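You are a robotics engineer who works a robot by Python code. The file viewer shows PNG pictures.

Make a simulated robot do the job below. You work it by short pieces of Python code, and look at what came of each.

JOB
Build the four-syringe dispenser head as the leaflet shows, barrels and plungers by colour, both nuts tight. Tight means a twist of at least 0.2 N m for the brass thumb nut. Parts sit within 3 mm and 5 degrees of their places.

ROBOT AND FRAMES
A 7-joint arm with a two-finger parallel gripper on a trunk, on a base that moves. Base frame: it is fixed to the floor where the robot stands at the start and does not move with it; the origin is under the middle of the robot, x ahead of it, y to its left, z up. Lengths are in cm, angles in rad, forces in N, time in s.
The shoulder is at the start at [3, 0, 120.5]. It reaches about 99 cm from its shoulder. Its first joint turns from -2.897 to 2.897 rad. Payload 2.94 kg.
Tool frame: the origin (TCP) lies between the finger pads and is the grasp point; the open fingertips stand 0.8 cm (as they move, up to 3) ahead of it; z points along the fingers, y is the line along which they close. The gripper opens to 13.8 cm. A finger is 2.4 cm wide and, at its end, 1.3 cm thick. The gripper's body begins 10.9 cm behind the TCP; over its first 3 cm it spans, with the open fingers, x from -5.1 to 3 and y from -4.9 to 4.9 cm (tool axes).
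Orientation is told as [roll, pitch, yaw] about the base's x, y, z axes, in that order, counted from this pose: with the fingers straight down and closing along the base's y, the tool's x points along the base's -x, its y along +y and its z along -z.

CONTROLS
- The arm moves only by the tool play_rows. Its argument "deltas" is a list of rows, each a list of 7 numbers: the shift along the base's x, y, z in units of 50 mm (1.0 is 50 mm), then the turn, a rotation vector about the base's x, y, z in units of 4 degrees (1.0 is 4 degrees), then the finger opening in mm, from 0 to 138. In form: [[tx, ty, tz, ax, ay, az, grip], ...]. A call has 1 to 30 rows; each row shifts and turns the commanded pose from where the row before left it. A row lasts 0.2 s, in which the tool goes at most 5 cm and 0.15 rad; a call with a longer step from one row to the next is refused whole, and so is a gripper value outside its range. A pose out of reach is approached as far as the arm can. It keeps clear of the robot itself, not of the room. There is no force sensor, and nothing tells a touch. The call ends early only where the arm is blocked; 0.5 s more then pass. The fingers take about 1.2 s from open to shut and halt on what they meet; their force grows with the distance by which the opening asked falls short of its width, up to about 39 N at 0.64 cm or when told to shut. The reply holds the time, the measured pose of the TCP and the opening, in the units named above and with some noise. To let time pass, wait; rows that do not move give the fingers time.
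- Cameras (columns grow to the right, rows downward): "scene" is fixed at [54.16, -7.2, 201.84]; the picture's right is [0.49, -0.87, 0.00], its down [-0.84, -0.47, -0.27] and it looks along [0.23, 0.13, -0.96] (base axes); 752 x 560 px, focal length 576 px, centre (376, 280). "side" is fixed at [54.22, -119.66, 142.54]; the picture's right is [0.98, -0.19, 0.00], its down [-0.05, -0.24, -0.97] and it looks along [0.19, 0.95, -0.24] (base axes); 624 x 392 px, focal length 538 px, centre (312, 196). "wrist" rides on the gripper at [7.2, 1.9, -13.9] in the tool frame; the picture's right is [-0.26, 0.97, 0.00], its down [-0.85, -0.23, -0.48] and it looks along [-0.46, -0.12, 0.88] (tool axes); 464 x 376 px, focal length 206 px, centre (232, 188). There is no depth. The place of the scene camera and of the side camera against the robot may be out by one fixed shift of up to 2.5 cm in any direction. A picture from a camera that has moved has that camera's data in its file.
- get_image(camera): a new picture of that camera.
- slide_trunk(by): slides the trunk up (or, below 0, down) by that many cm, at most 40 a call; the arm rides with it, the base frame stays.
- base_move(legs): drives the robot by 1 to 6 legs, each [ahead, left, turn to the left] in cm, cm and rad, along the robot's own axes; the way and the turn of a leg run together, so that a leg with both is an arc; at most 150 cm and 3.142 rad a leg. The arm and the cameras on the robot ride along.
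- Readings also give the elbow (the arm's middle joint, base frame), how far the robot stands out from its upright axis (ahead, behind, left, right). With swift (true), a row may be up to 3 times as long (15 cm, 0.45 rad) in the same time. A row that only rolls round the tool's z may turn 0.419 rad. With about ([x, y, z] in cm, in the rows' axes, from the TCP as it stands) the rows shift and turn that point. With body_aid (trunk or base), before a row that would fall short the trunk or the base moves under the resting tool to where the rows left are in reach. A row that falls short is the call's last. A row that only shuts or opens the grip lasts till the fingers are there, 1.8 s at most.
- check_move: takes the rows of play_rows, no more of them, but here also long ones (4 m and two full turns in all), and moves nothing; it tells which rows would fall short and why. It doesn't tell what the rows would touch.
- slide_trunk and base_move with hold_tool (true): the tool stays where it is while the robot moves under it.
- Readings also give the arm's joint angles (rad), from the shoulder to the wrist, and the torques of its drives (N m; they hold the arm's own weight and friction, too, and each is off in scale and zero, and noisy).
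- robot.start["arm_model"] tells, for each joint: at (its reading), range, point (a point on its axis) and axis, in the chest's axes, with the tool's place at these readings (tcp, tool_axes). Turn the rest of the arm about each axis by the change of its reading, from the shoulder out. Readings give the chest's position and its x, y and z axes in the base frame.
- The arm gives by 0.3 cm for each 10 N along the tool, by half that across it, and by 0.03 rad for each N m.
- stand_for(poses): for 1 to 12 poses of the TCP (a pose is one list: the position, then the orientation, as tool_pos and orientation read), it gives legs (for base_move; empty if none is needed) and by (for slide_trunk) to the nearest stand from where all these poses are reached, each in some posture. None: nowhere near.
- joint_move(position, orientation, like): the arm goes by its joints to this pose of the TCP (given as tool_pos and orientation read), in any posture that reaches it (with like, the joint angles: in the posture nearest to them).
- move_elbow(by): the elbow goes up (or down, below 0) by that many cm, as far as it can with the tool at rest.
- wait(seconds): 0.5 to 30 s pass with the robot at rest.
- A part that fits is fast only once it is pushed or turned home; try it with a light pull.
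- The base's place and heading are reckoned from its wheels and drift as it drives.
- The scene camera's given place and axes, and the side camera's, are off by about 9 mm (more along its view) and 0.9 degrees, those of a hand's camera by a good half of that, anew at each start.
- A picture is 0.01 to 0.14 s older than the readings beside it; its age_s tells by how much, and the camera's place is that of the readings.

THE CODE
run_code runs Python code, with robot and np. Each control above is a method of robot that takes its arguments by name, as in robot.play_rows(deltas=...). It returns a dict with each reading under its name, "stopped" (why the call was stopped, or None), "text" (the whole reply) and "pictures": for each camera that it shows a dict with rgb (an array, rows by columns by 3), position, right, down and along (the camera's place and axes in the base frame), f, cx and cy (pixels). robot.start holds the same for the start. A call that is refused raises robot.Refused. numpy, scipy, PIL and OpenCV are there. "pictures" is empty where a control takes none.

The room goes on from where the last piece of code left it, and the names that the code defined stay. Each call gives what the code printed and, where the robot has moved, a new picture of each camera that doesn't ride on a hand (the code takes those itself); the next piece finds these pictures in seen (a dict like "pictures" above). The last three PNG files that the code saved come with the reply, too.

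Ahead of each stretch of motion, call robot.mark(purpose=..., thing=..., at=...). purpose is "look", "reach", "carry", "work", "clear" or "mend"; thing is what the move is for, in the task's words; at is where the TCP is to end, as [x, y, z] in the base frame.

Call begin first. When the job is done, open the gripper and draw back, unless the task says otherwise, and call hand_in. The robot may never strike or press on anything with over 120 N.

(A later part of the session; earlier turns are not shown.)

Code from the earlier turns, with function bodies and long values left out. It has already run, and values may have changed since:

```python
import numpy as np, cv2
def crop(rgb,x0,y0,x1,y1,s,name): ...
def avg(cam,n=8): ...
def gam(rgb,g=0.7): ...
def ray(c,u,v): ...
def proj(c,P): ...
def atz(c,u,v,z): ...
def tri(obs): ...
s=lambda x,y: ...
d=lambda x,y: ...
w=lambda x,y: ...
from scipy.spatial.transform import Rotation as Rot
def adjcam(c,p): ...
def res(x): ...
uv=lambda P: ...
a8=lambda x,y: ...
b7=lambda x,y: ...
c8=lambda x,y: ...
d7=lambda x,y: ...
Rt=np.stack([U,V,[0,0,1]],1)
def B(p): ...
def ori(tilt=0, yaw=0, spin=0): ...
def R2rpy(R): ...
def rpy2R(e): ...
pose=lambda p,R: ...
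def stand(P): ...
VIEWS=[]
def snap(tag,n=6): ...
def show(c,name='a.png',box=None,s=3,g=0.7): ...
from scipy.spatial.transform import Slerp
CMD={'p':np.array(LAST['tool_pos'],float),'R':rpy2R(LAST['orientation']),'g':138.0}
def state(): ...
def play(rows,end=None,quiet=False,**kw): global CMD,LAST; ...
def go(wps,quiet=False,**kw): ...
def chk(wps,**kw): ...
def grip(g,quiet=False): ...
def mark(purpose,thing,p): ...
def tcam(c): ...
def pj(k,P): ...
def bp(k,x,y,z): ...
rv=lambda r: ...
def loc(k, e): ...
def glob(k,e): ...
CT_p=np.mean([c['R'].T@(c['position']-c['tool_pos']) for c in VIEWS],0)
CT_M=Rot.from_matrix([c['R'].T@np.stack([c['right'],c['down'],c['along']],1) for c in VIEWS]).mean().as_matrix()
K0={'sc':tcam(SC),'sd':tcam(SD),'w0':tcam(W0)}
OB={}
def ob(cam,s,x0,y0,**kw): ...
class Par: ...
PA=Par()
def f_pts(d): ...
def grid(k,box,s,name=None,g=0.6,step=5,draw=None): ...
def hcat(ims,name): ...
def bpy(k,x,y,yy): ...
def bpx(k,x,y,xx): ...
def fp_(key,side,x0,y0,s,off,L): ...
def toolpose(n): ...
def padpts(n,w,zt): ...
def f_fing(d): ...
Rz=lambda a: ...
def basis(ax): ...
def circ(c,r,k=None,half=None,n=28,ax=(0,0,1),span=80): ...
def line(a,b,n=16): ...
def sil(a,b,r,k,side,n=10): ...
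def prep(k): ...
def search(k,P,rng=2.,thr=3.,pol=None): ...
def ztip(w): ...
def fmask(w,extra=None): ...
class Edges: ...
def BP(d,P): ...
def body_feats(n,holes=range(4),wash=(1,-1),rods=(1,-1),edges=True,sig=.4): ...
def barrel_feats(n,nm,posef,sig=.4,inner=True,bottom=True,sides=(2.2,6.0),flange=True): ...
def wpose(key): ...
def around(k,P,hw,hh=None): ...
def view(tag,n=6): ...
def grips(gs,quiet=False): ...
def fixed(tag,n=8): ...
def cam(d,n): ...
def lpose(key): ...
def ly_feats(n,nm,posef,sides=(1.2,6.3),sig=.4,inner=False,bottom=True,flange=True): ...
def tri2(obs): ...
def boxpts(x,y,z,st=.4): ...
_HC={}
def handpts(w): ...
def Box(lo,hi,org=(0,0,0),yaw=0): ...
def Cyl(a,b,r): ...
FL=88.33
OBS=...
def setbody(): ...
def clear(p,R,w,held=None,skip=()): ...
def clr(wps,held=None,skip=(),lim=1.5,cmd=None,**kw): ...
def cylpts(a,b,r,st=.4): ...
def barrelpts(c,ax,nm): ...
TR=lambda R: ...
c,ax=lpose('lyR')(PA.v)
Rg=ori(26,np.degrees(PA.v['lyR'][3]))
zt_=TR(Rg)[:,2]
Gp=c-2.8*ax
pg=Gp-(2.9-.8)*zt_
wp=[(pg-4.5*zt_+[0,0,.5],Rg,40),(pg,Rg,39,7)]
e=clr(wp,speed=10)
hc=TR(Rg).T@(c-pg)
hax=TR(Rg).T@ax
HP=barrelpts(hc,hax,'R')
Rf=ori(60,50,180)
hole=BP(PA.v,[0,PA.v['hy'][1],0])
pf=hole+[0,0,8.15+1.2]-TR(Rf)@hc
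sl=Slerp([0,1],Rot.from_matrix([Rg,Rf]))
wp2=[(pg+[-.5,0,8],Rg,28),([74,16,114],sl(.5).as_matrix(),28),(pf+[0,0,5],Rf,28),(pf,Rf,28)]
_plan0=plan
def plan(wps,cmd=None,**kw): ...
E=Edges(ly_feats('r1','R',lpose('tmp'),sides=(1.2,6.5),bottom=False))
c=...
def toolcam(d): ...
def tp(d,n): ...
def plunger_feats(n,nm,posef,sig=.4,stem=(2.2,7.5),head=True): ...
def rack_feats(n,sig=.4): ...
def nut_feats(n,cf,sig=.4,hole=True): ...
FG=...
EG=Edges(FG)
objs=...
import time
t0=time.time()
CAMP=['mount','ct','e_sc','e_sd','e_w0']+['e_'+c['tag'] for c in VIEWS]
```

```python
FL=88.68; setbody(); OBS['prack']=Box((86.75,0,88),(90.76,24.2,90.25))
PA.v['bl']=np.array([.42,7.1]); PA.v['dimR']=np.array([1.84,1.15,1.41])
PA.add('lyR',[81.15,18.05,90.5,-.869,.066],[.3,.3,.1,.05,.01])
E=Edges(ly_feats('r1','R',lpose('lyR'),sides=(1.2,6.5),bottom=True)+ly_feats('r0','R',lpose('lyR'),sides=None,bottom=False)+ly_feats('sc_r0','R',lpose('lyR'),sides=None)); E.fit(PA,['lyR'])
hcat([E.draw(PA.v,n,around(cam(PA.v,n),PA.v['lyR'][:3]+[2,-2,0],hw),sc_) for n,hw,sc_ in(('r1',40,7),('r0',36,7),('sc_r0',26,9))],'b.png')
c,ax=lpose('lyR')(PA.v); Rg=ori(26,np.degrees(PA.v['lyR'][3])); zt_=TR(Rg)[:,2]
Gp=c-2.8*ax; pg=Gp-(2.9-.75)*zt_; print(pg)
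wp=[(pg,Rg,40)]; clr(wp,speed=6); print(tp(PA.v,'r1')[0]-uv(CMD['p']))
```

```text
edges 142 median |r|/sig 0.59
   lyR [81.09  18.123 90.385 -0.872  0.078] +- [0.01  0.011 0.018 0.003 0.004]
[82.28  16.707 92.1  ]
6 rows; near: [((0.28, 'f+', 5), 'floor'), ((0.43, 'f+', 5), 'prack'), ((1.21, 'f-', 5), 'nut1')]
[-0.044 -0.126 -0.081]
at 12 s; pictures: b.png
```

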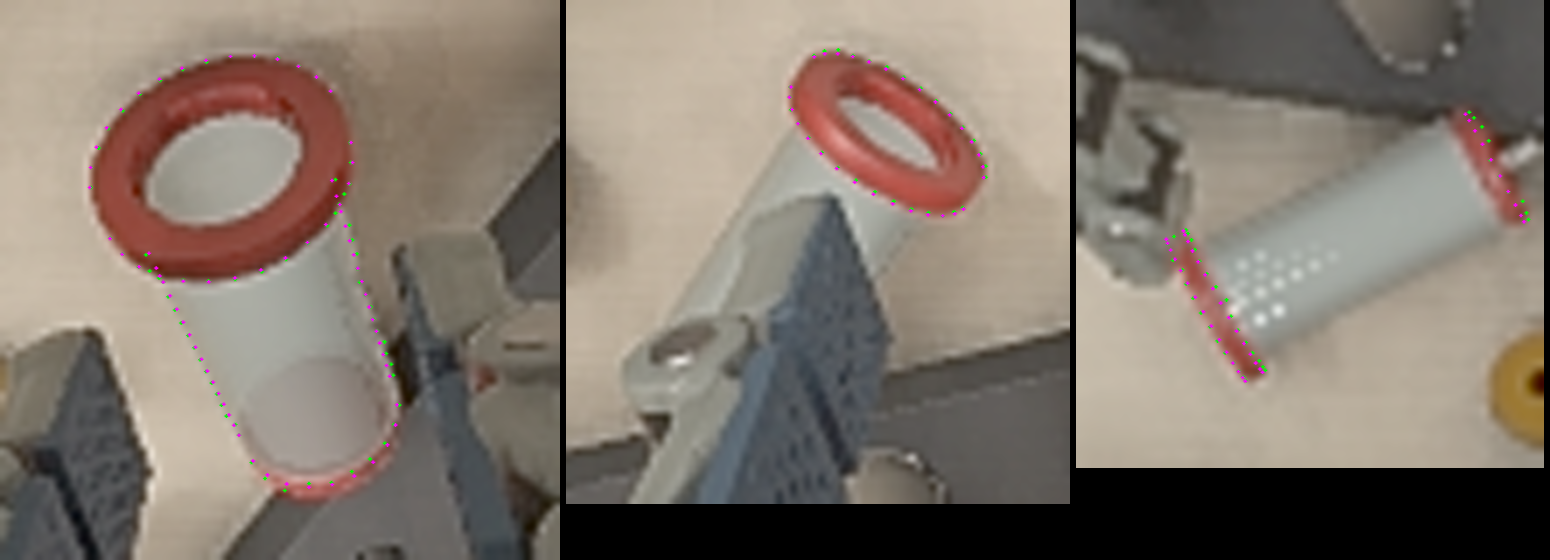

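```python
FL=88.6
mark('reach','red barrel',pg)
go([(pg+[.04,.1,.1],Rg,40)],speed=6,quiet=True)
grips([34,28,23,23])
k=view('r2')
PA.add('tmp',PA.v['lyR'],[.3,.3,.1,.05,.02]); E=Edges(ly_feats('r2','R',lpose('tmp'),sides=(1.2,6.5),bottom=True)); E.fit(PA,['tmp']); print(PA.v['lyR'])
E.draw(PA.v,'r2',(150,90,330,260),7,'a.png')
p,R=tp(PA.v,'r2'); c,ax=lpose('tmp')(PA.v); print(R.T@(c-p),R.T@ax)
```

```text
t 14.7 tcp [82.264 16.674 92.15 ] cmd [82.32  16.807 92.2  ] rot err deg [-0.086 -0.005  0.085] grip 2.85 stopped None
  q [-1.108, 1.014, -0.726, 1.592, 0.342, 0.534, 0.962] tau [0.1, -19.73, -5.79, -5.78, -0.36, -0.47, -0.14] chest [14.04, 18.15, 120.62] elbow [ 46.668  31.384 137.42 ]
r2 tcp(cam) [82.266 16.663 92.063] minus cmd [-0.054 -0.145 -0.137] rot [0.015 0.042 0.063]
edges 31 median |r|/sig 0.26
   tmp [80.986 18.227 90.473 -0.873  0.062] +- [0.026 0.041 0.044 0.006 0.005]
[81.09  18.123 90.385 -0.872  0.078]
[2.513 0.029 0.544] [ 0.87   0.002 -0.492]
at 15 s; pictures: scene, side, a.png
```

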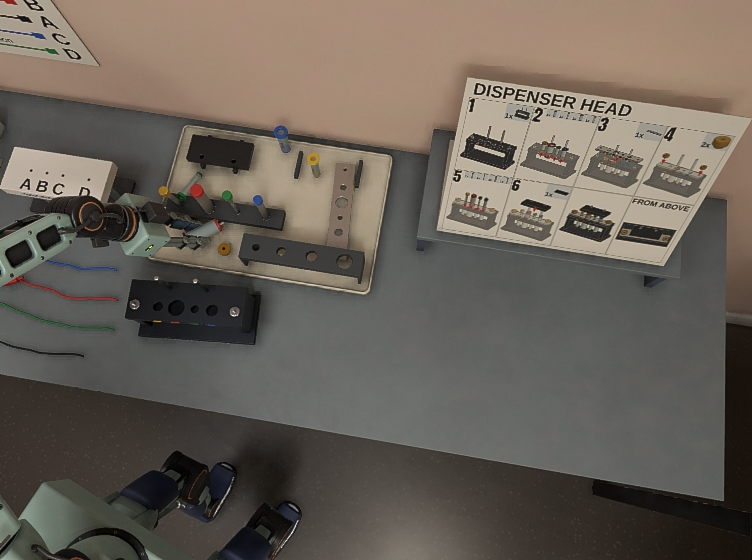

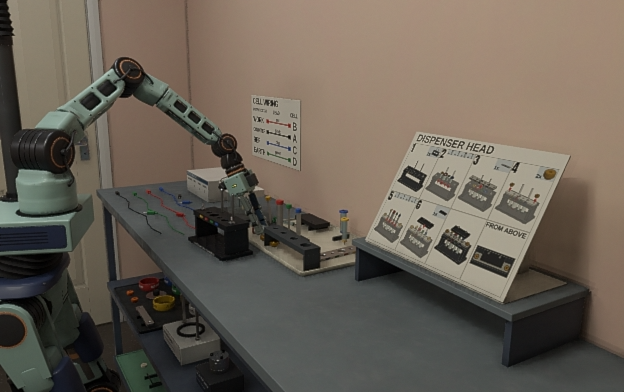

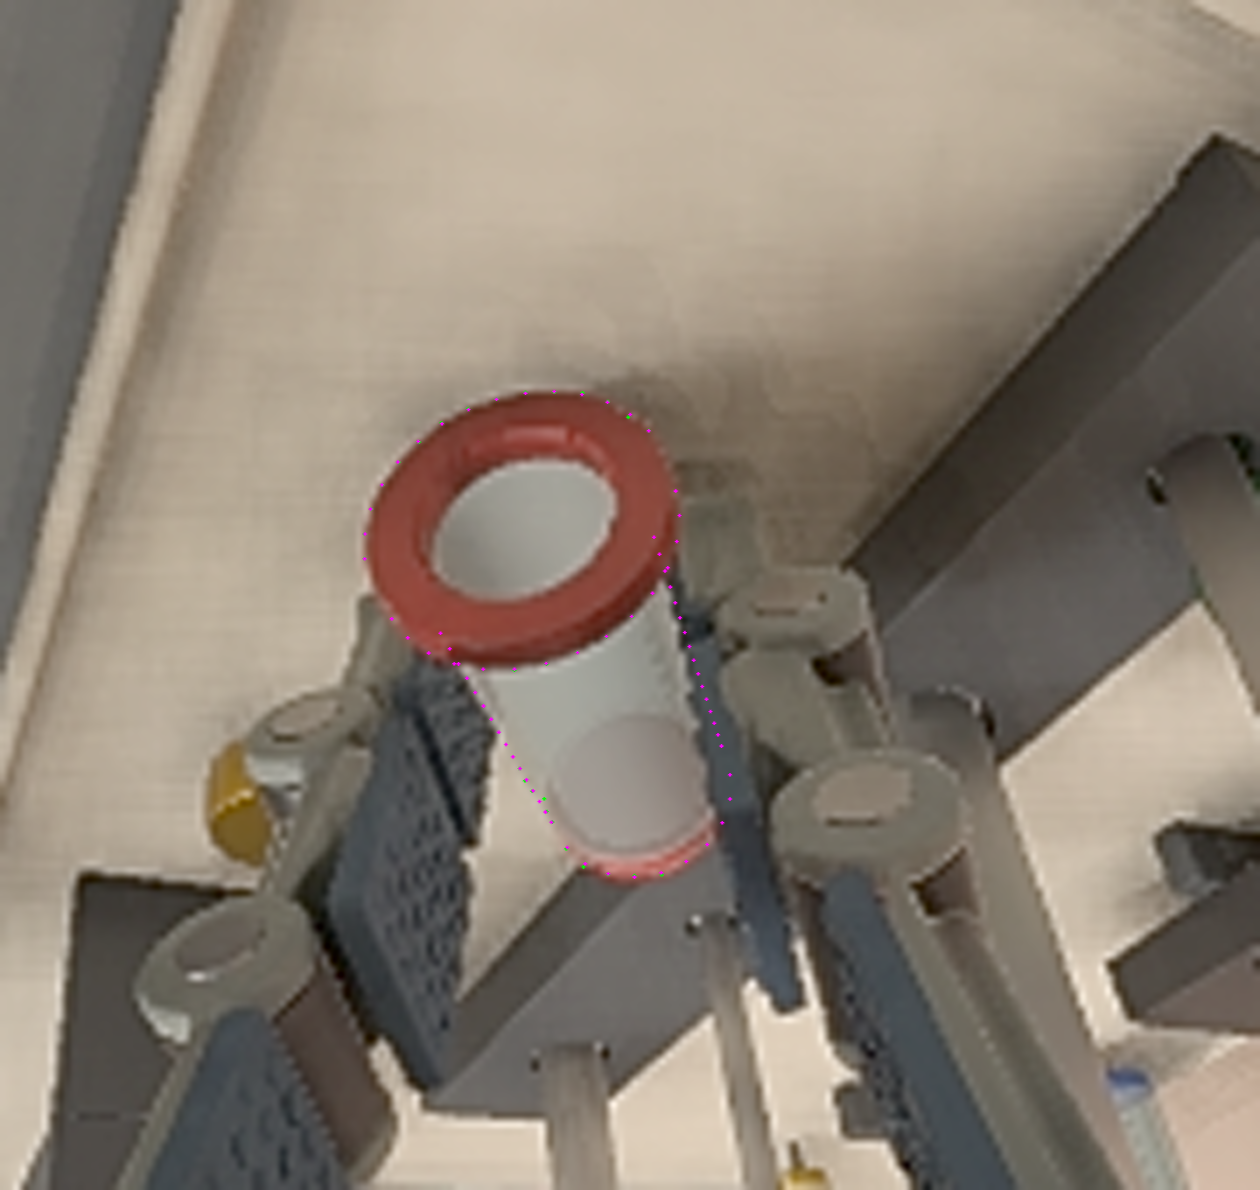

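```python
def hold_pose(tag,key='hand'):
    # in-hand: x,y,z of flange top; pitch of axis in the x-z plane; sideways lean
    def f(d):
        p,R=tp(d,tag); a=d[key]; ax=np.array([np.sin(a[3])*np.cos(a[4]),np.sin(a[4]),-np.cos(a[3])*np.cos(a[4])]); return p+R@a[:3],R@ax
    return f
def hand_vec(a): return a[:3].copy(),np.array([np.sin(a[3])*np.cos(a[4]),np.sin(a[4]),-np.cos(a[3])*np.cos(a[4])])
def upright(R,hax):
    a=TR(R)@hax; r=np.cross(a,[0,0,1]); return Rt@rv(r/max(np.linalg.norm(r),1e-9)*np.arcsin(min(1,np.linalg.norm(r))))@TR(R)
PA.v['dimR']=np.array([1.84,1.15,1.425])
PA.add('hand',[2.45,0.02,0.6,np.radians(60.2),0],[.1,.05,.1,.015,.005]); hc,hax=hand_vec(PA.v['hand']); HP=barrelpts(hc,hax,'R')
Rf=upright(ori(60,50,180),hax); hole=BP(PA.v,[0,PA.v['hy'][1],0]); pf=hole+[0,0,7.1+1.6]-TR(Rf)@hc
sl=Slerp([0,1],Rot.from_matrix([Rg,Rf])); p0=uv(CMD['p'])
wp2=[(p0+[-.6,.2,7],Rg,None),([74,15,113],sl(.55).as_matrix(),None),(pf+[0,0,5],Rf,None),(pf,Rf,None,8)]
clr(wp2,held=HP); chk(wp2)
```

```text
26 rows; near: [((0.14, 'held', 0), 'prack'), ((0.55, 'held', 25), 'body'), ((0.65, 'held', 0), 'floor')]
26 every row is in reach
at 15 s; pictures: scene, side
```

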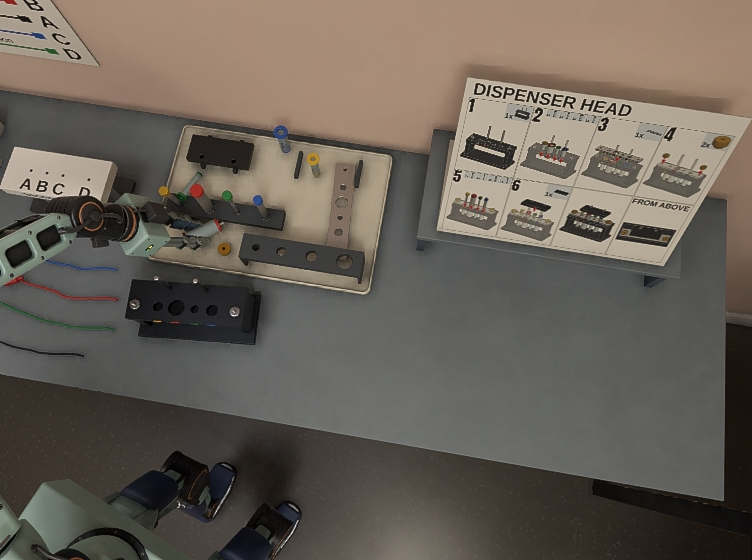

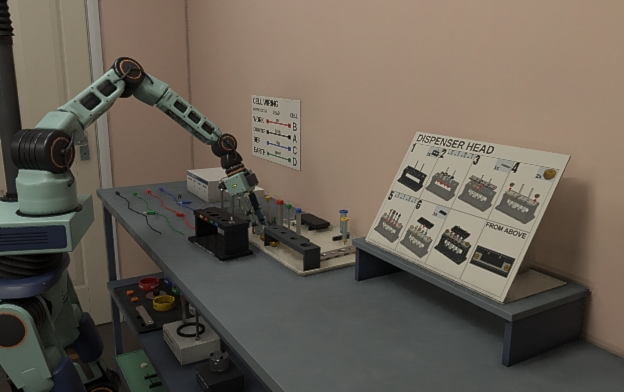

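```python
mark('carry','red barrel',pf-[0,0,4])
go(wp2)
k=view('r3'); fixed('r3')
F=body_feats('r3',wash=()); E=Edges(F+barrel_feats('r3','R',hold_pose('r3'),sides=(1.8,6.5))); E.match(PA.v,2)
E.draw(PA.v,'r3',(90,50,390,310),5,'a.png')
kk=cam(PA.v,'sc_r3');ks=cam(PA.v,'sd_r3')
hcat([grid(kk,around(kk,hole+[0,0,4],45),8),grid(ks,around(ks,hole+[0,0,4],35),10)],'b.png')
```

```text
t 20.3 tcp [ 64.866  12.24  104.58 ] cmd [ 64.843  12.387 104.613] rot err deg [ 0.2   -0.057  0.243] grip 2.85 stopped None
  q [-0.339, 0.567, -0.6, 2.389, 1.655, 1.33, 0.325] tau [-0.74, -12.72, -1.53, -3.6, 0.56, 1.51, -0.21] chest [14.09, 17.95, 120.5] elbow [ 43.817   9.062 149.26 ]
r3 tcp(cam) [ 64.939  12.52  104.708] minus cmd [0.096 0.133 0.095] rot [ 0.194 -0.015  0.351]
at 20 s; pictures: scene, side, a.png, b.png
```

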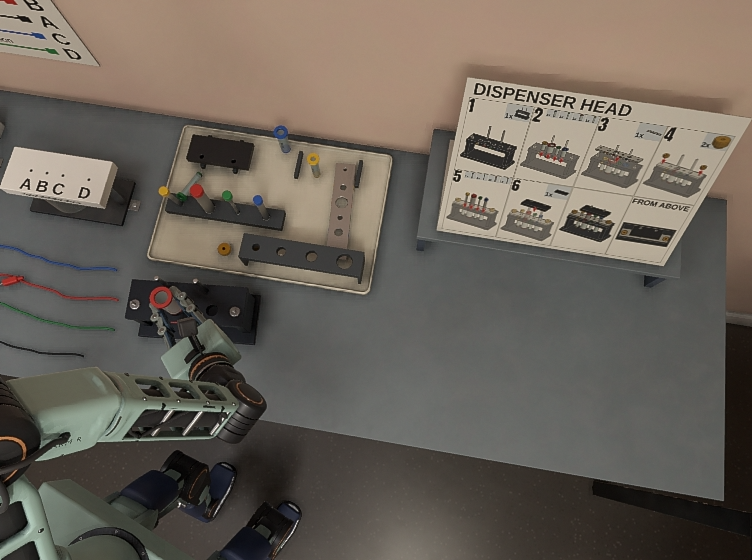

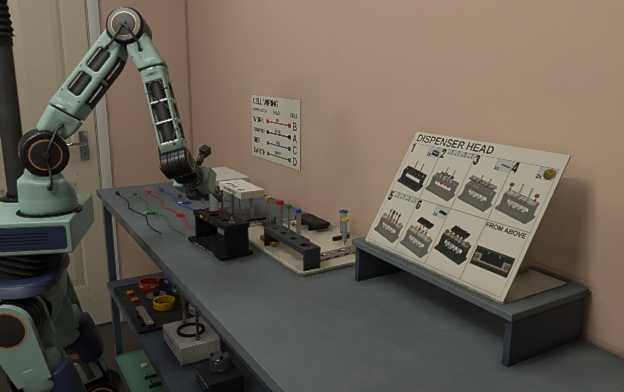

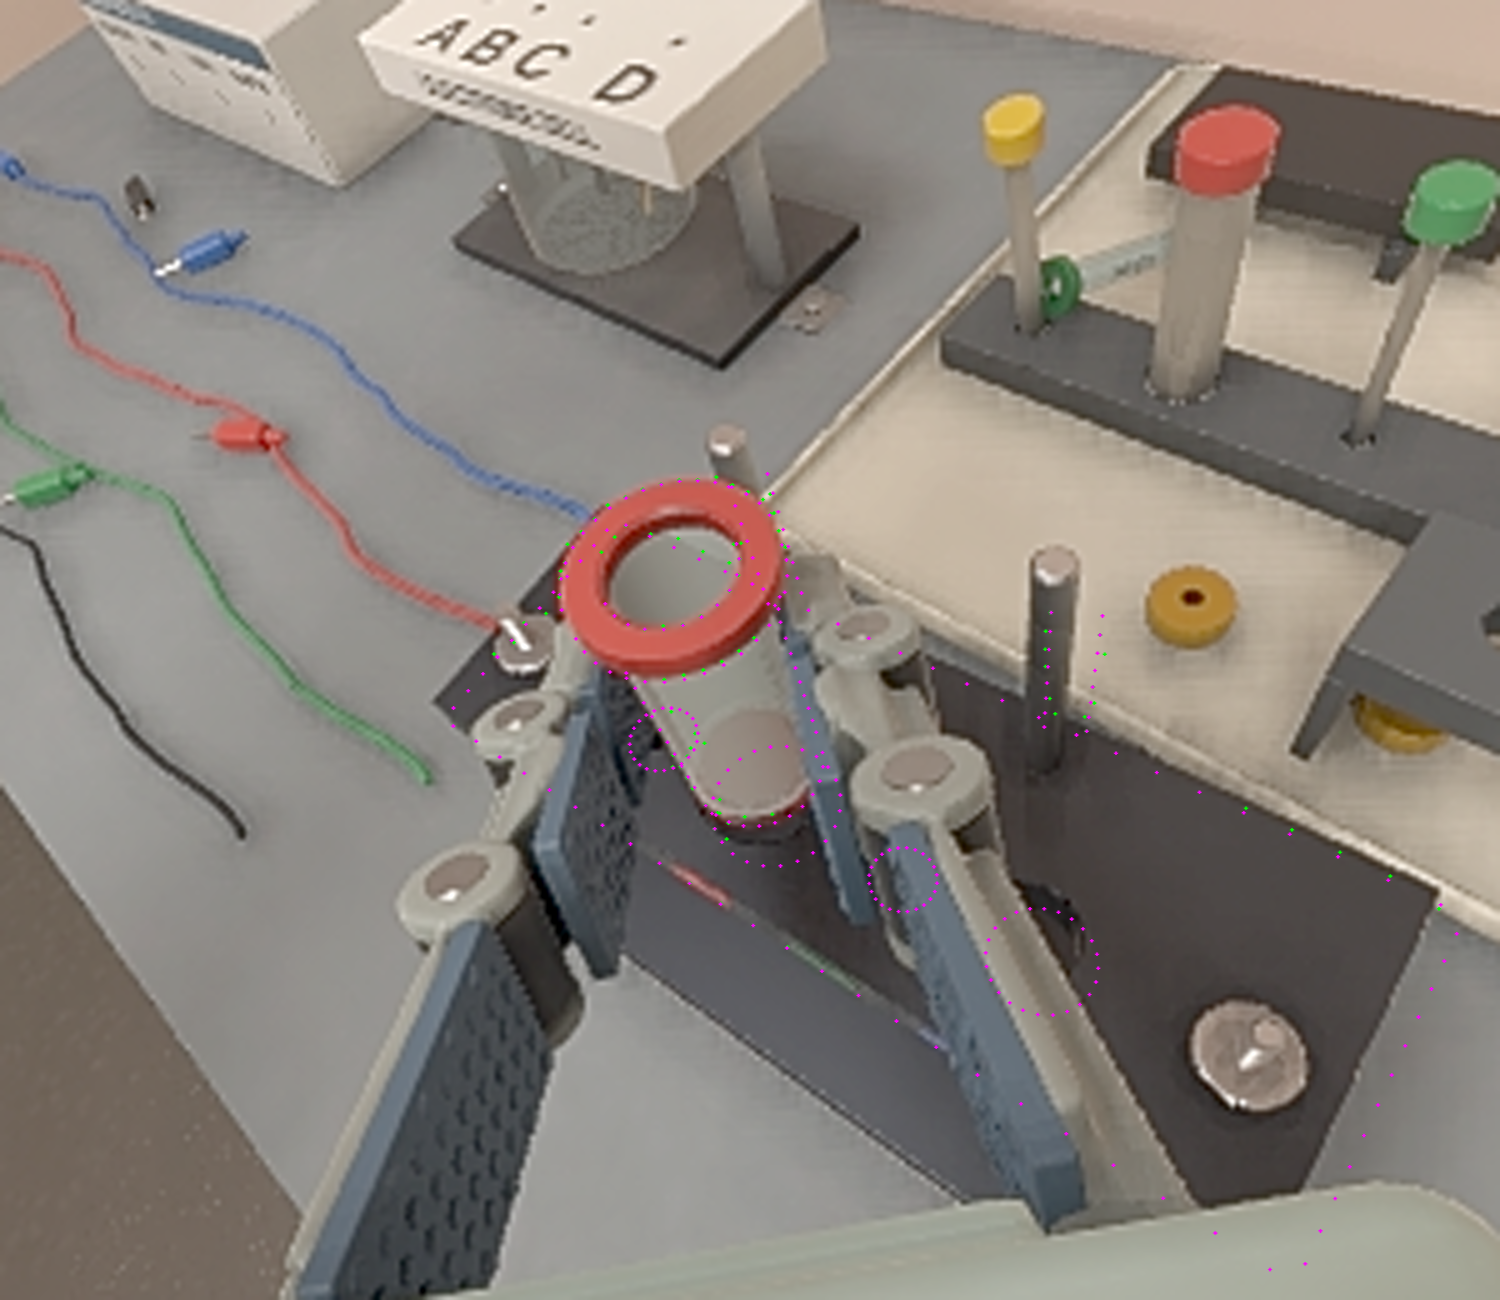

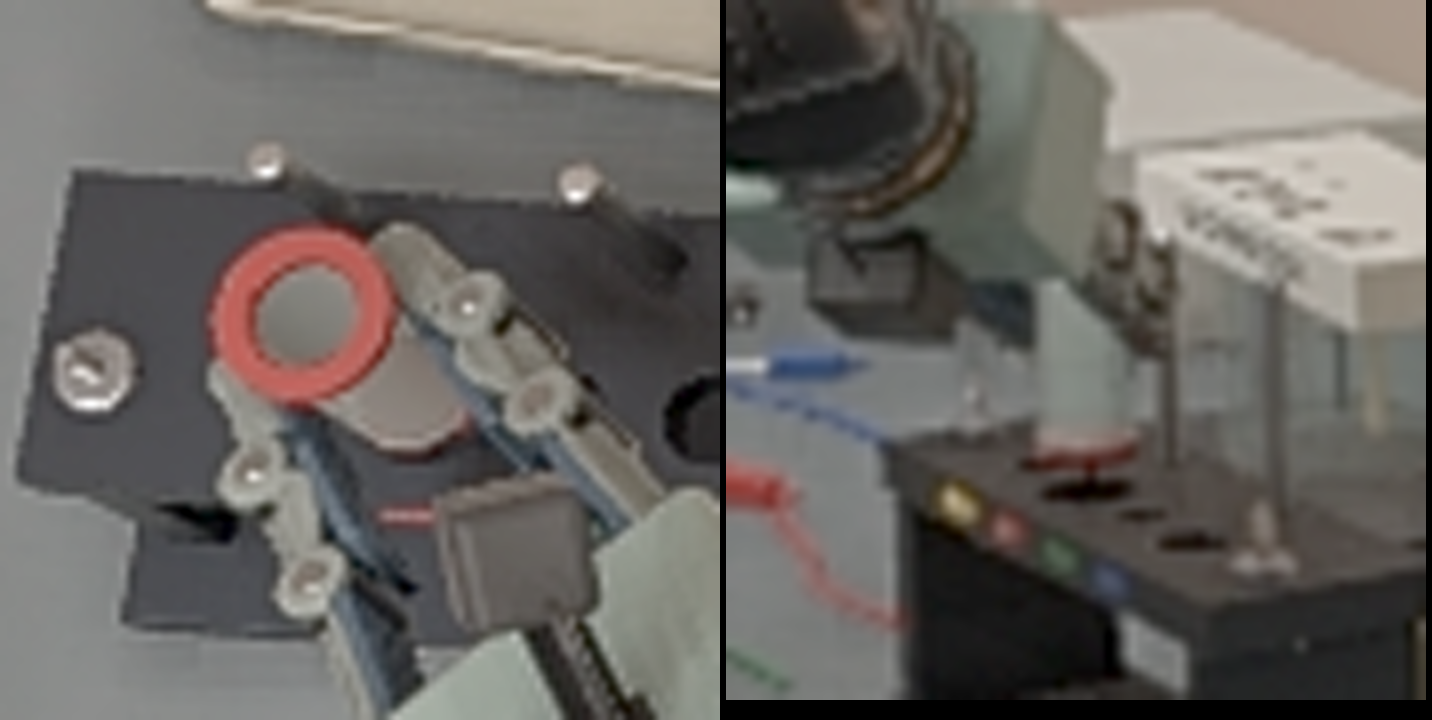

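```python
def pnp(tag,box0,s,L,sig=.6):
    # L: list of (3D point, x, y in the zoomed crop)
    PA.prior['e_'+tag]=(np.zeros(6),np.array([.5]*3+[.01]*3))
    PA.solve(lambda d:np.concatenate([(pj(cam(d,tag),P)-[box0[0]+x/s,box0[1]+y/s])/sig for P,x,y in L]),['e_'+tag])
    print('pnp',PA.v['e_'+tag],[(pj(cam(PA.v,tag),P)-[box0[0]+x/s,box0[1]+y/s]).round(1).tolist() for P,x,y in L])
d=PA.v
pnp('r3',(90,50),5,[(BP(d,[3.63,3.4,6.95]),727,438),(BP(d,[3.63,-3.4,6.95]),1055,566),(BP(d,[0,-9.19,1.85]),1268,1030),(BP(d,[0,9.19,1.85]),505,625),(d['nut1p'],1192,597),(d['plY'][:3],1014,113),(d['plR'][:3],1229,132),(d['plG'][:3],1460,188),(BP(d,[4.84,-10.79,0]),1438,888),(BP(d,[-2.59,10.79,0]),435,703)])
def maskout(tag,P,dil=1):
    k=cam(PA.v,tag); m=np.zeros(k['rgb'].shape[:2],np.uint8); cv2.fillConvexPoly(m,cv2.convexHull(np.round(pj(k,P)-.5).astype(np.int32)),1); return cv2.dilate(m,np.ones((2*dil+1,2*dil+1),np.uint8))>0
def scene_feats(n,pl='YRGB',nut=True,rack=True,**kw):
    F=body_feats(n,wash=(),**kw)
    for nm in pl: F+=plunger_feats(n,nm,wpose('pl'+nm))
    if rack: F+=rack_feats(n)[:2]
    if nut: F+=nut_feats(n,lambda d:d['nut1p'])
    return F
m0=K0['r3']['mask'].copy(); c,ax=hold_pose('r3')(PA.v); K0['r3']['mask']=m0|maskout('r3',barrelpts(c,ax,'R'))
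E=Edges(scene_feats('r3')); E.fit(PA,['e_r3']); print(PA.v['e_r3'],PA.sd['e_r3'])
E.draw(PA.v,'r3',(150,50,430,310),5,'a.png')
print(tp(PA.v,'r3')[0], TR(Rf).T@PA.v['e_r3'][:3])
```

```text
pnp [-0.272 -0.527 -0.185 -0.001 -0.003 -0.002] [[0.1, 0.4], [0.2, 0.1], [-1.2, 1.1], [0.7, -2.5], [0.0, -0.0], [-0.0, 0.2], [-0.1, 0.1], [-0.2, -0.7], [0.6, -0.3], [-0.4, -0.5]]
edges 320 median |r|/sig 0.31
[-0.239 -0.546 -0.284  0.002 -0.004 -0.003] [0.02  0.022 0.026 0.001 0.001 0.   ]
[ 64.785  11.99  104.457] [-0.531  0.168 -0.355]
at 20 s; pictures: a.png
```

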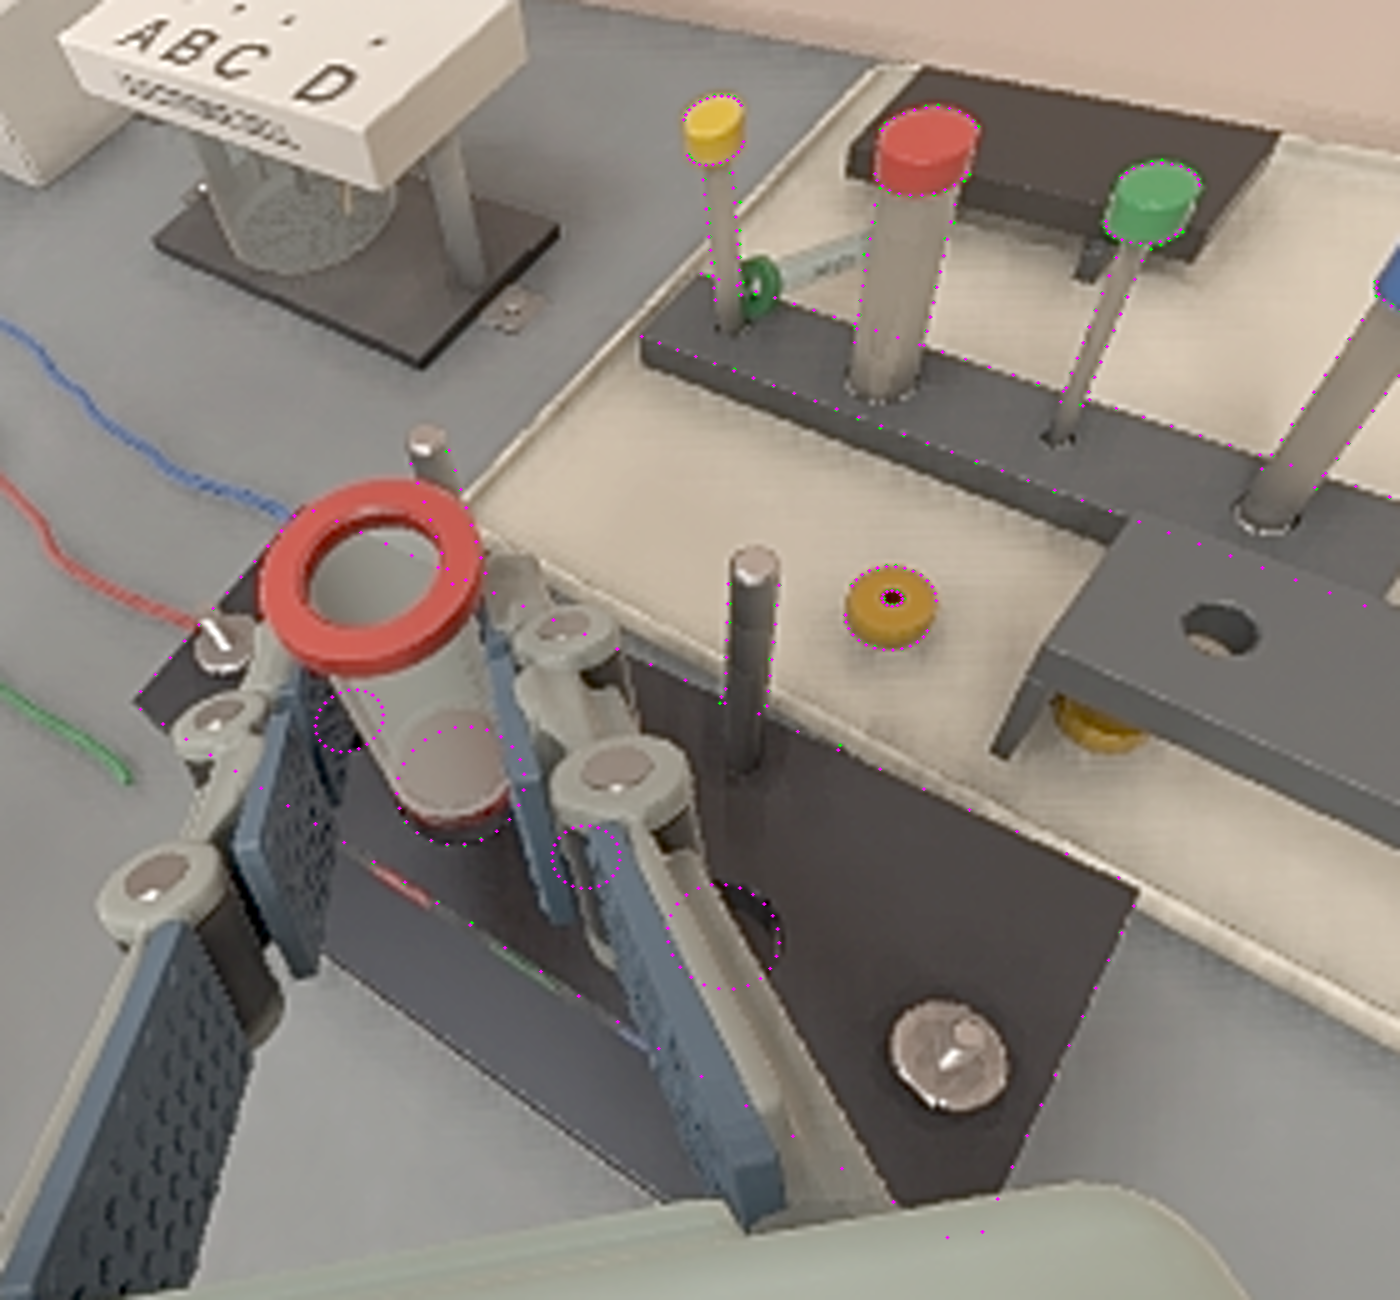

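```python
class Spy(dict):
    def __init__(s,d): dict.__init__(s,d); s.used=set()
    def __getitem__(s,k): s.used.add(k); return dict.__getitem__(s,k)
_CC={}
def cam(d,n):
    b=n[:2]
    if b in('sc','sd'): e=d['e_'+b]; key=(n,e.tobytes())
    else: m=d['mount'];e=d['e_'+n]; key=(n,m.tobytes(),e.tobytes())
    if key not in _CC:
        if len(_CC)>3000: _CC.clear()
        k=glob(K0[n],e) if b in('sc','sd') else glob(loc(K0[n],m),e); _CC[key]=(k['p'],k['M'])
    q=dict(K0[n]); q['p'],q['M']=_CC[key]; return q
def gn(par,blocks,free,iters=4,c=1.5):
    free=list(dict.fromkeys(free)); sz=[len(par.v[n]) for n in free]; ix=np.r_[0,np.cumsum(sz)]; deps=[];r0=[]
    for b in blocks: s_=Spy(par.v); b(s_); deps.append(s_.used)
    for it in range(iters):
        r0=[np.atleast_1d(b(par.v)) for b in blocks]; ri=np.r_[0,np.cumsum([len(r) for r in r0])]; J=np.zeros((ri[-1],ix[-1]))
        for i,n in enumerate(free):
            bl=[j for j,dp in enumerate(deps) if n in dp and len(r0[j])]
            for a in range(sz[i]):
                d=dict(par.v); d[n]=par.v[n].copy(); d[n][a]+=1e-5
                for j in bl: J[ri[j]:ri[j+1],ix[i]+a]=(blocks[j](d)-r0[j])/1e-5
        r=np.concatenate(r0); x=np.concatenate([par.v[n] for n in free]); pw=np.full(len(x),1e-4); mu=x.copy()
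        for i,n in enumerate(free):
            if n in par.prior: pw[ix[i]:ix[i+1]]=1/par.prior[n][1]**2; mu[ix[i]:ix[i+1]]=par.prior[n][0]
        dx=np.zeros(len(x))
        for _ in range(6):
            w=1/(1+((r+J@dx)/c)**2); H=(J*w[:,None]).T@J+np.diag(pw); dx=-np.linalg.solve(H,J.T@(w*r)+pw*(x-mu))
        par.v=dict(par.v)
        for i,n in enumerate(free): par.v[n]=x[ix[i]:ix[i+1]]+dx[ix[i]:ix[i+1]]
        if abs(dx).max()<2e-3: break
    C=np.sqrt(np.diag(np.linalg.inv(H))); par.sd={n:C[ix[i]:ix[i+1]] for i,n in enumerate(free)}
def E_match(s,d,rng):
    s.m=[]
    for f in s.f:
        k=cam(d,f[0]); o=f[3] if len(f)>3 else {}
        if 'mask' in o: k['mask']=o['mask']
        s.m.append(search(k,f[1](d,k),rng,pol=o.get('pol'),thr=o.get('thr',3.)))
def E_blocks(s):
    def mk(f,m):
        q,nn,ok=m
        def b(d): k=cam(d,f[0]); return (((pj(k,f[1](d,k))-q)*nn).sum(1)/f[2])[ok]
        return b
    return [mk(f,m) for f,m in zip(s.f,s.m) if m[2].any()]
def E_fit(s,par,free,rngs=(2.5,1.5,1.2),extra=(),pr=True):
    for rng in rngs:
        E_match(s,par.v,rng); gn(par,E_blocks(s)+list(extra),free,iters=2)
    r=np.concatenate([b(par.v) for b in E_blocks(s)])
    if pr:
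        print('edges',len(r),'median |r|/sig',np.median(abs(r)).round(2))
        for n in (free if pr is True else pr): print('  ',n,par.v[n],'+-',par.sd[n])
Edges.match=E_match;Edges.fit=E_fit
def E_draw(s,d,n,box,sc_,name=None,g=0.6):
    k=cam(d,n); dr=[]
    for f,(q,nn,ok) in zip(s.f,s.m):
        if f[0]==n: P=pj(k,f[1](d,k)); dr+=[(P[~ok],(60,120,255)),(q[ok],(0,255,0)),(P[ok],(255,0,255))]
    return grid(k,box,sc_,name,g,draw=dr)
Edges.draw=E_draw
def opt(F,**o): return [f[:3]+(dict(f[3] if len(f)>3 else {},**o),) for f in F]
def pts_blocks(wt=.7):
    def mk(n): return lambda d:np.concatenate([(pj(cam(d,c),d[n])-xy)/0.4*wt for c,xy in OB[n].items()])
    return [mk(n) for n in OB]
for t in('r2',):
    c,ax=lpose('lyR')(PA.v); K0[t]['mask']=K0[t]['mask']|maskout(t,barrelpts(c,ax,'R'))
FG=[f for f in FG]+scene_feats('r3')
# start from the explanation by the mount
kt0=toolcam(PA.v); Dm=np.array([-.2,.2,-.22]); e3=PA.v['e_r3'].copy()
PA.prior['e_r3']=(np.zeros(6),np.array([.05]*3+[.0015]*3)); PA.prior['ct']=(np.zeros(6),np.array([.25,.25,.3,.002,.002,.002]))
PA.prior['lyR']=(PA.v['lyR'].copy(),np.array([1,1,1,.05,.01]))
EG=Edges(FG); CAMP=['mount','ct','e_sc','e_sd','e_w0']+['e_'+t for t in('v0','v1','v2','r0','r1','r3')]
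FINGP=['hw','lv','zt_o','zt_m','ly','toe','hw2','th']
t0=time.time(); EG.match(PA.v,1.5); gn(PA,E_blocks(EG)+pts_blocks()+[f_fing],objs+CAMP+FINGP+list(OB),iters=4,c=3)
EG.fit(PA,objs+CAMP+FINGP+list(OB),rngs=(1.3,),extra=pts_blocks()+[f_fing],pr=objs+CAMP+FINGP); print(time.time()-t0,toolcam(PA.v)['p'])
for c in VIEWS: print(c['tag'],tp(PA.v,c['tag'])[0]-uv(c['tool_pos']))
```

```text
edges 2887 median |r|/sig 0.34
   body [66.174 12.151 98.112  0.092] +- [0.044 0.032 0.057 0.002]
   hy [ 5.094  1.694 -1.701 -4.889] +- [0.014 0.011 0.011 0.014]
   hr [0.875 1.499 0.723 1.069] +- [0.007 0.006 0.006 0.007]
   rod [3.628 3.399 7.    0.394] +- [0.011 0.01  0.3   0.005]
   top [-2.614  4.83  10.772] +- [0.013 0.01  0.017]
   phd [1.116] +- [0.016]
   prk [86.834 90.853  0.15  24.099 90.405 -0.   ] +- [0.051 0.057 0.3   0.3   0.065 0.002]
   floor [88.942] +- [0.069]
   nut1p [80.763 10.497 90.372] +- [0.046 0.039 0.063]
   nutd [1.239 1.065 0.293] +- [0.011 0.045 0.009]
   barR [81.166 20.593 96.938  0.001 -0.001] +- [0.044 0.036 0.063 0.004 0.003]
   lyR [81.125 18.248 90.614 -0.873  0.082] +- [0.044 0.038 0.061 0.003 0.005]
   bl [0.453 7.172] +- [0.021 0.035]
   dimR [1.838 1.153 1.44 ] +- [0.007 0.015 0.009]
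   plY [87.645 21.619 99.499 -0.119  0.015] +- [0.046 0.041 0.057 0.004 0.002]
   plR [88.834 15.432 99.559  0.002 -0.001] +- [0.05  0.043 0.06  0.006 0.003]
   plG [88.81   9.43  99.545 -0.004 -0.001] +- [0.056 0.046 0.062 0.006 0.004]
   plB [88.838  3.438 99.518  0.003 -0.001] +- [0.051 0.049 0.059 0.004 0.003]
   pdY [0.856 0.465] +- [0.008 0.007]
   pdR [1.21  1.087] +- [0.01  0.011]
   pdG [0.864 0.306] +- [0.011 0.011]
   pdB [0.851 0.661] +- [0.009 0.008]
   mount [ 0.097 -0.39  -1.331  0.004 -0.008  0.009] +- [0.038 0.036 0.071 0.001 0.001 0.001]
   ct [ 0.025 -0.017  0.315  0.    -0.    -0.   ] +- [0.052 0.037 0.1   0.002 0.002 0.002]
   e_sc [ 1.149 -1.181 -0.945  0.004  0.005  0.   ] +- [0.176 0.202 0.205 0.002 0.001 0.002]
   e_sd [-0.073 -1.76  -1.266  0.002 -0.01  -0.005] +- [0.525 0.58  0.542 0.004 0.002 0.004]
   e_w0 [-0.154 -0.426  0.023 -0.    -0.     0.002] +- [0.074 0.081 0.044 0.001 0.001 0.002]
   e_v0 [-0.005 -0.029  0.013 -0.001 -0.001 -0.   ] +- [0.033 0.032 0.034 0.001 0.001 0.001]
   e_v1 [ 0.012  0.005 -0.086  0.001  0.001  0.001] +- [0.027 0.029 0.028 0.001 0.001 0.001]
   e_v2 [ 0.001 -0.018  0.062 -0.001  0.    -0.   ] +- [0.027 0.026 0.024 0.001 0.001 0.001]
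   e_r0 [ 0.014  0.036 -0.011  0.    -0.001 -0.   ] +- [0.028 0.028 0.027 0.001 0.001 0.001]
   e_r1 [-0.035  0.031 -0.012  0.001  0.    -0.001] +- [0.031 0.035 0.03  0.001 0.001 0.001]
   e_r3 [ 0.013 -0.031 -0.013 -0.001 -0.001 -0.002] +- [0.041 0.047 0.036 0.001 0.001 0.001]
   hw [1.137] +- [0.017]
   lv [3.259 4.006 7.276] +- [0.054 0.056 0.052]
   zt_o [0.791] +- [0.049]
   zt_m [2.906] +- [0.059]
   ly [0.031 0.121 0.104 0.129] +- [0.031 0.044 0.052 0.081]
   toe [0.013 0.018] +- [0.012 0.011]
   hw2 [1.126] +- [0.015]
   th [1.122] +- [0.077]
10.355154275894165 [  8.059   2.332 -14.78 ]
v0 [-0.007 -0.013  0.31 ]
v1 [0.093 0.074 0.227]
v2 [-0.001 -0.062  0.396]
r0 [-0.008  0.027  0.246]
r1 [0.048 0.145 0.312]
r2 [0.039 0.132 0.234]
r3 [-0.    -0.087  0.219]
at 20 s; pictures: none, as the robot has not moved
```

```python
def setobs():
    global FL
    d=PA.v; FL=88.88; dz=FL-88.55
    OBS['floor']=lambda P:np.where((P[:,0]>76.4)&(P[:,0]<107.7)&(P[:,1]>-20.6)&(P[:,1]<25.6),P[:,2]-FL,P[:,2]-(FL-.3))
    OBS.update({'rimF':Box((76.3,-20.5,88),(77,25.5,FL+.5)),'rimL':Box((76.3,24.8,88),(107.6,25.7,FL+.5)),'rimB':Box((106.8,-20.5,88),(107.7,25.5,FL+.5)),
    'bridge':Box((78.4,-17.9,93.3),(83.3,5.85,94.65)),'legL':Box((78.4,5.1,88),(83.3,5.85,94)),'legR':Box((78.4,-17.9,88),(83.3,-17.1,94)),
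    'prack':Box((86.83,0,88),(90.85,24.2,90.45)),'pusher':Box((98.6,9.2,88),(104.4,22.7,91.55)),'cell':Box((82,32,88),(95,52,98.5)),
    'rail1':Box((98.7,-.9,88),(104.8,-.2,90.4)),'rail2':Box((98.7,-13.8,88),(104.8,-13.1,90.4)),'nut1':Cyl(d['nut1p']-[0,0,1.5],d['nut1p'],1.24),
    'barY':Cyl((100.2,-4.9,88),(100.2,-4.9,96.9),1.2),'barB':Cyl((105.03,2.72,88),(105.03,2.72,96.9),1.4)})
    for nm in 'YRGB':
        c,ax=wpose('pl'+nm)(d); OBS['pl'+nm]=Cyl(c-9.5*ax,c,d['pd'+nm][0])
    setbody()
setobs()
PA.v['dimR']=np.array([1.838,1.15,1.425]);PA.v['bl']=np.array([.43,7.15])
PA.add('hand',[2.45,0.02,0.6,np.radians(60.2),0],[.2,.05,.2,.02,.005])
hp=hold_pose('r3'); pad=np.zeros((376,464),bool)
def fingerside_mask(tag):
    m=np.zeros((376,464),np.uint8); k=toolcam(PA.v); w=K0[tag]['grip']; zt=ztip(w)
    Pp=[[sx*1.3,w/2+o,z] for sx in(-1,1) for z in(zt-1,zt-8) for o in(-.05,2)]; cv2.fillConvexPoly(m,cv2.convexHull(np.round(pj(k,Pp)).astype(np.int32)),1); return m>0
mk=fingerside_mask('r3')
FH=opt(barrel_feats('r3','R',hp,sides=None,bottom=False),mask=None)+opt(barrel_feats('r3','R',hp,flange=False,inner=False,sides=(2,6.5)),mask=mk)
FH+=barrel_feats('sc_r3','R',hp,sides=None)+barrel_feats('sd_r3','R',hp,flange=False,inner=False,sides=(4.5,6.5))
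E=Edges(FH); E.fit(PA,['hand'],rngs=(2,1.3,1.1))
def report(hp,i,L=7.15):
    c,ax=hp(PA.v); hole=BP(PA.v,[0,PA.v['hy'][i],0]); print('bottom - hole',c-L*ax-hole,'axis',ax); return c,ax,hole
report(hp,1)
hcat([E.draw(PA.v,'r3',(195,135,270,230),8),E.draw(PA.v,'sc_r3',around(cam(PA.v,'sc_r3'),hole+[0,0,5],22),11),E.draw(PA.v,'sd_r3',around(cam(PA.v,'sd_r3'),hole+[0,0,3],16),13)],'a.png')
```

```text
edges 153 median |r|/sig 0.53
   hand [ 2.464 -0.017  0.696  1.033  0.009] +- [0.017 0.009 0.034 0.004 0.003]
bottom - hole [ 0.04  -0.119  1.335] axis [-0.005 -0.022  1.   ]
at 20 s; pictures: a.png
```

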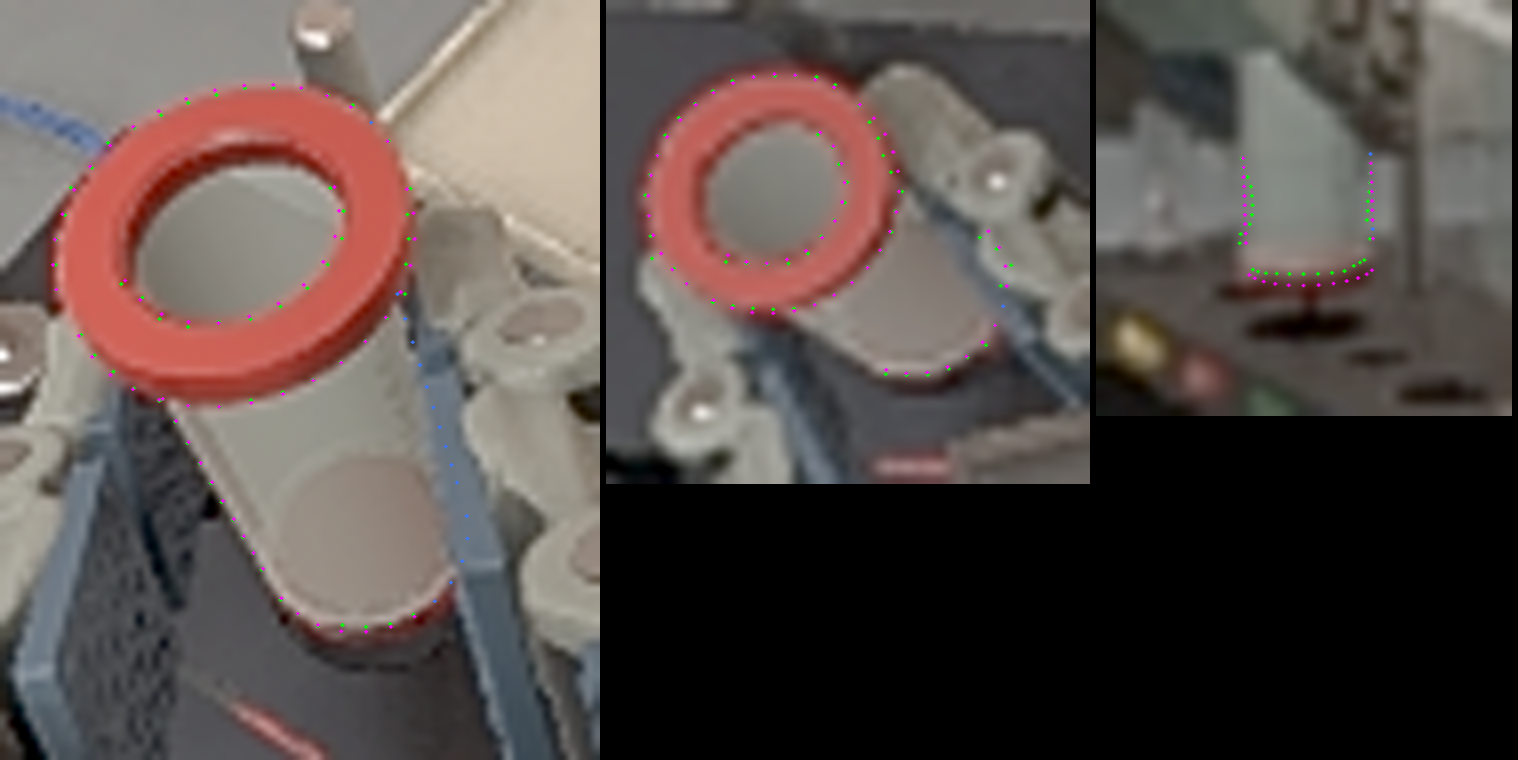

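```python
_search0=search
def search(k,P,rng=2.,thr=3.,pol=None):
    if pol is None: return _search0(k,P,rng,thr,None)
    xy=pj(k,P); t=np.gradient(xy,axis=0); nn=np.c_[-t[:,1],t[:,0]]; sg=np.sign(((xy-xy.mean(0))*nn).sum())
    return _search0(k,P,rng,thr,-sg*np.asarray(pol,float))   # pol falls going outward
POL={'R':[1,-.5,-.5],'Y':[.5,.5,-1],'G':[-.6,1,-.4],'B':[-.8,-.2,1]}
def held_barrel(tag,nm,views=(),sides=(2,6.5),key='hand'):
    hp=hold_pose(tag,key); mk=fingerside_mask(tag)
    F=opt(barrel_feats(tag,nm,hp,sides=None,bottom=False,inner=False),mask=None,pol=POL[nm])+opt(barrel_feats(tag,nm,hp,flange=False,inner=False,bottom=False,sides=sides),mask=mk)+opt(barrel_feats(tag,nm,hp,flange=False,inner=False,sides=None),mask=mk,pol=POL[nm],thr=1.5)
    for n in views: F+=opt(barrel_feats(n,nm,hp,sides=None,inner=False,flange=n[:2]=='sc'),pol=POL[nm],thr=1.5)
    return F
PA.add('hand',[2.45,0.02,0.6,np.radians(60.2),0],[.2,.05,.2,.02,.005])
E=Edges(held_barrel('r2','R')); E.fit(PA,['hand'],rngs=(2,1.3,1.1)); report(hp,1)
E=Edges(held_barrel('r3','R')); E.fit(PA,['hand'],rngs=(2,1.3,1.1)); report(hp,1)
E=Edges(held_barrel('r3','R',('sc_r3','sd_r3'))+held_barrel('r2','R')); E.fit(PA,['hand'],rngs=(2,1.3,1.1)); report(hp,1)
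hcat([E.draw(PA.v,'r3',(195,135,270,230),8),E.draw(PA.v,'r2',(195,135,270,230),8),E.draw(PA.v,'sc_r3',around(cam(PA.v,'sc_r3'),hole+[0,0,5],18),9)],'a.png')
print(np.abs(K0['r3']['img']-K0['r2']['img']).shape)
```

```text
edges 53 median |r|/sig 0.31
   hand [ 2.438 -0.004  0.761  1.074  0.   ] +- [0.019 0.011 0.045 0.004 0.004]
bottom - hole [-0.065 -0.357  1.28 ] axis [0.015 0.015 1.   ]
edges 53 median |r|/sig 0.39
   hand [ 2.496 -0.017  0.673  1.071  0.002] +- [0.019 0.011 0.046 0.004 0.004]
bottom - hole [-0.098 -0.359  1.374] axis [0.014 0.011 1.   ]
edges 158 median |r|/sig 0.49
   hand [ 2.441 -0.019  0.791  1.075  0.004] +- [0.013 0.007 0.028 0.003 0.003]
bottom - hole [-0.081 -0.316  1.268] axis [0.018 0.014 1.   ]
(376, 464, 3)
at 20 s; pictures: a.png
```

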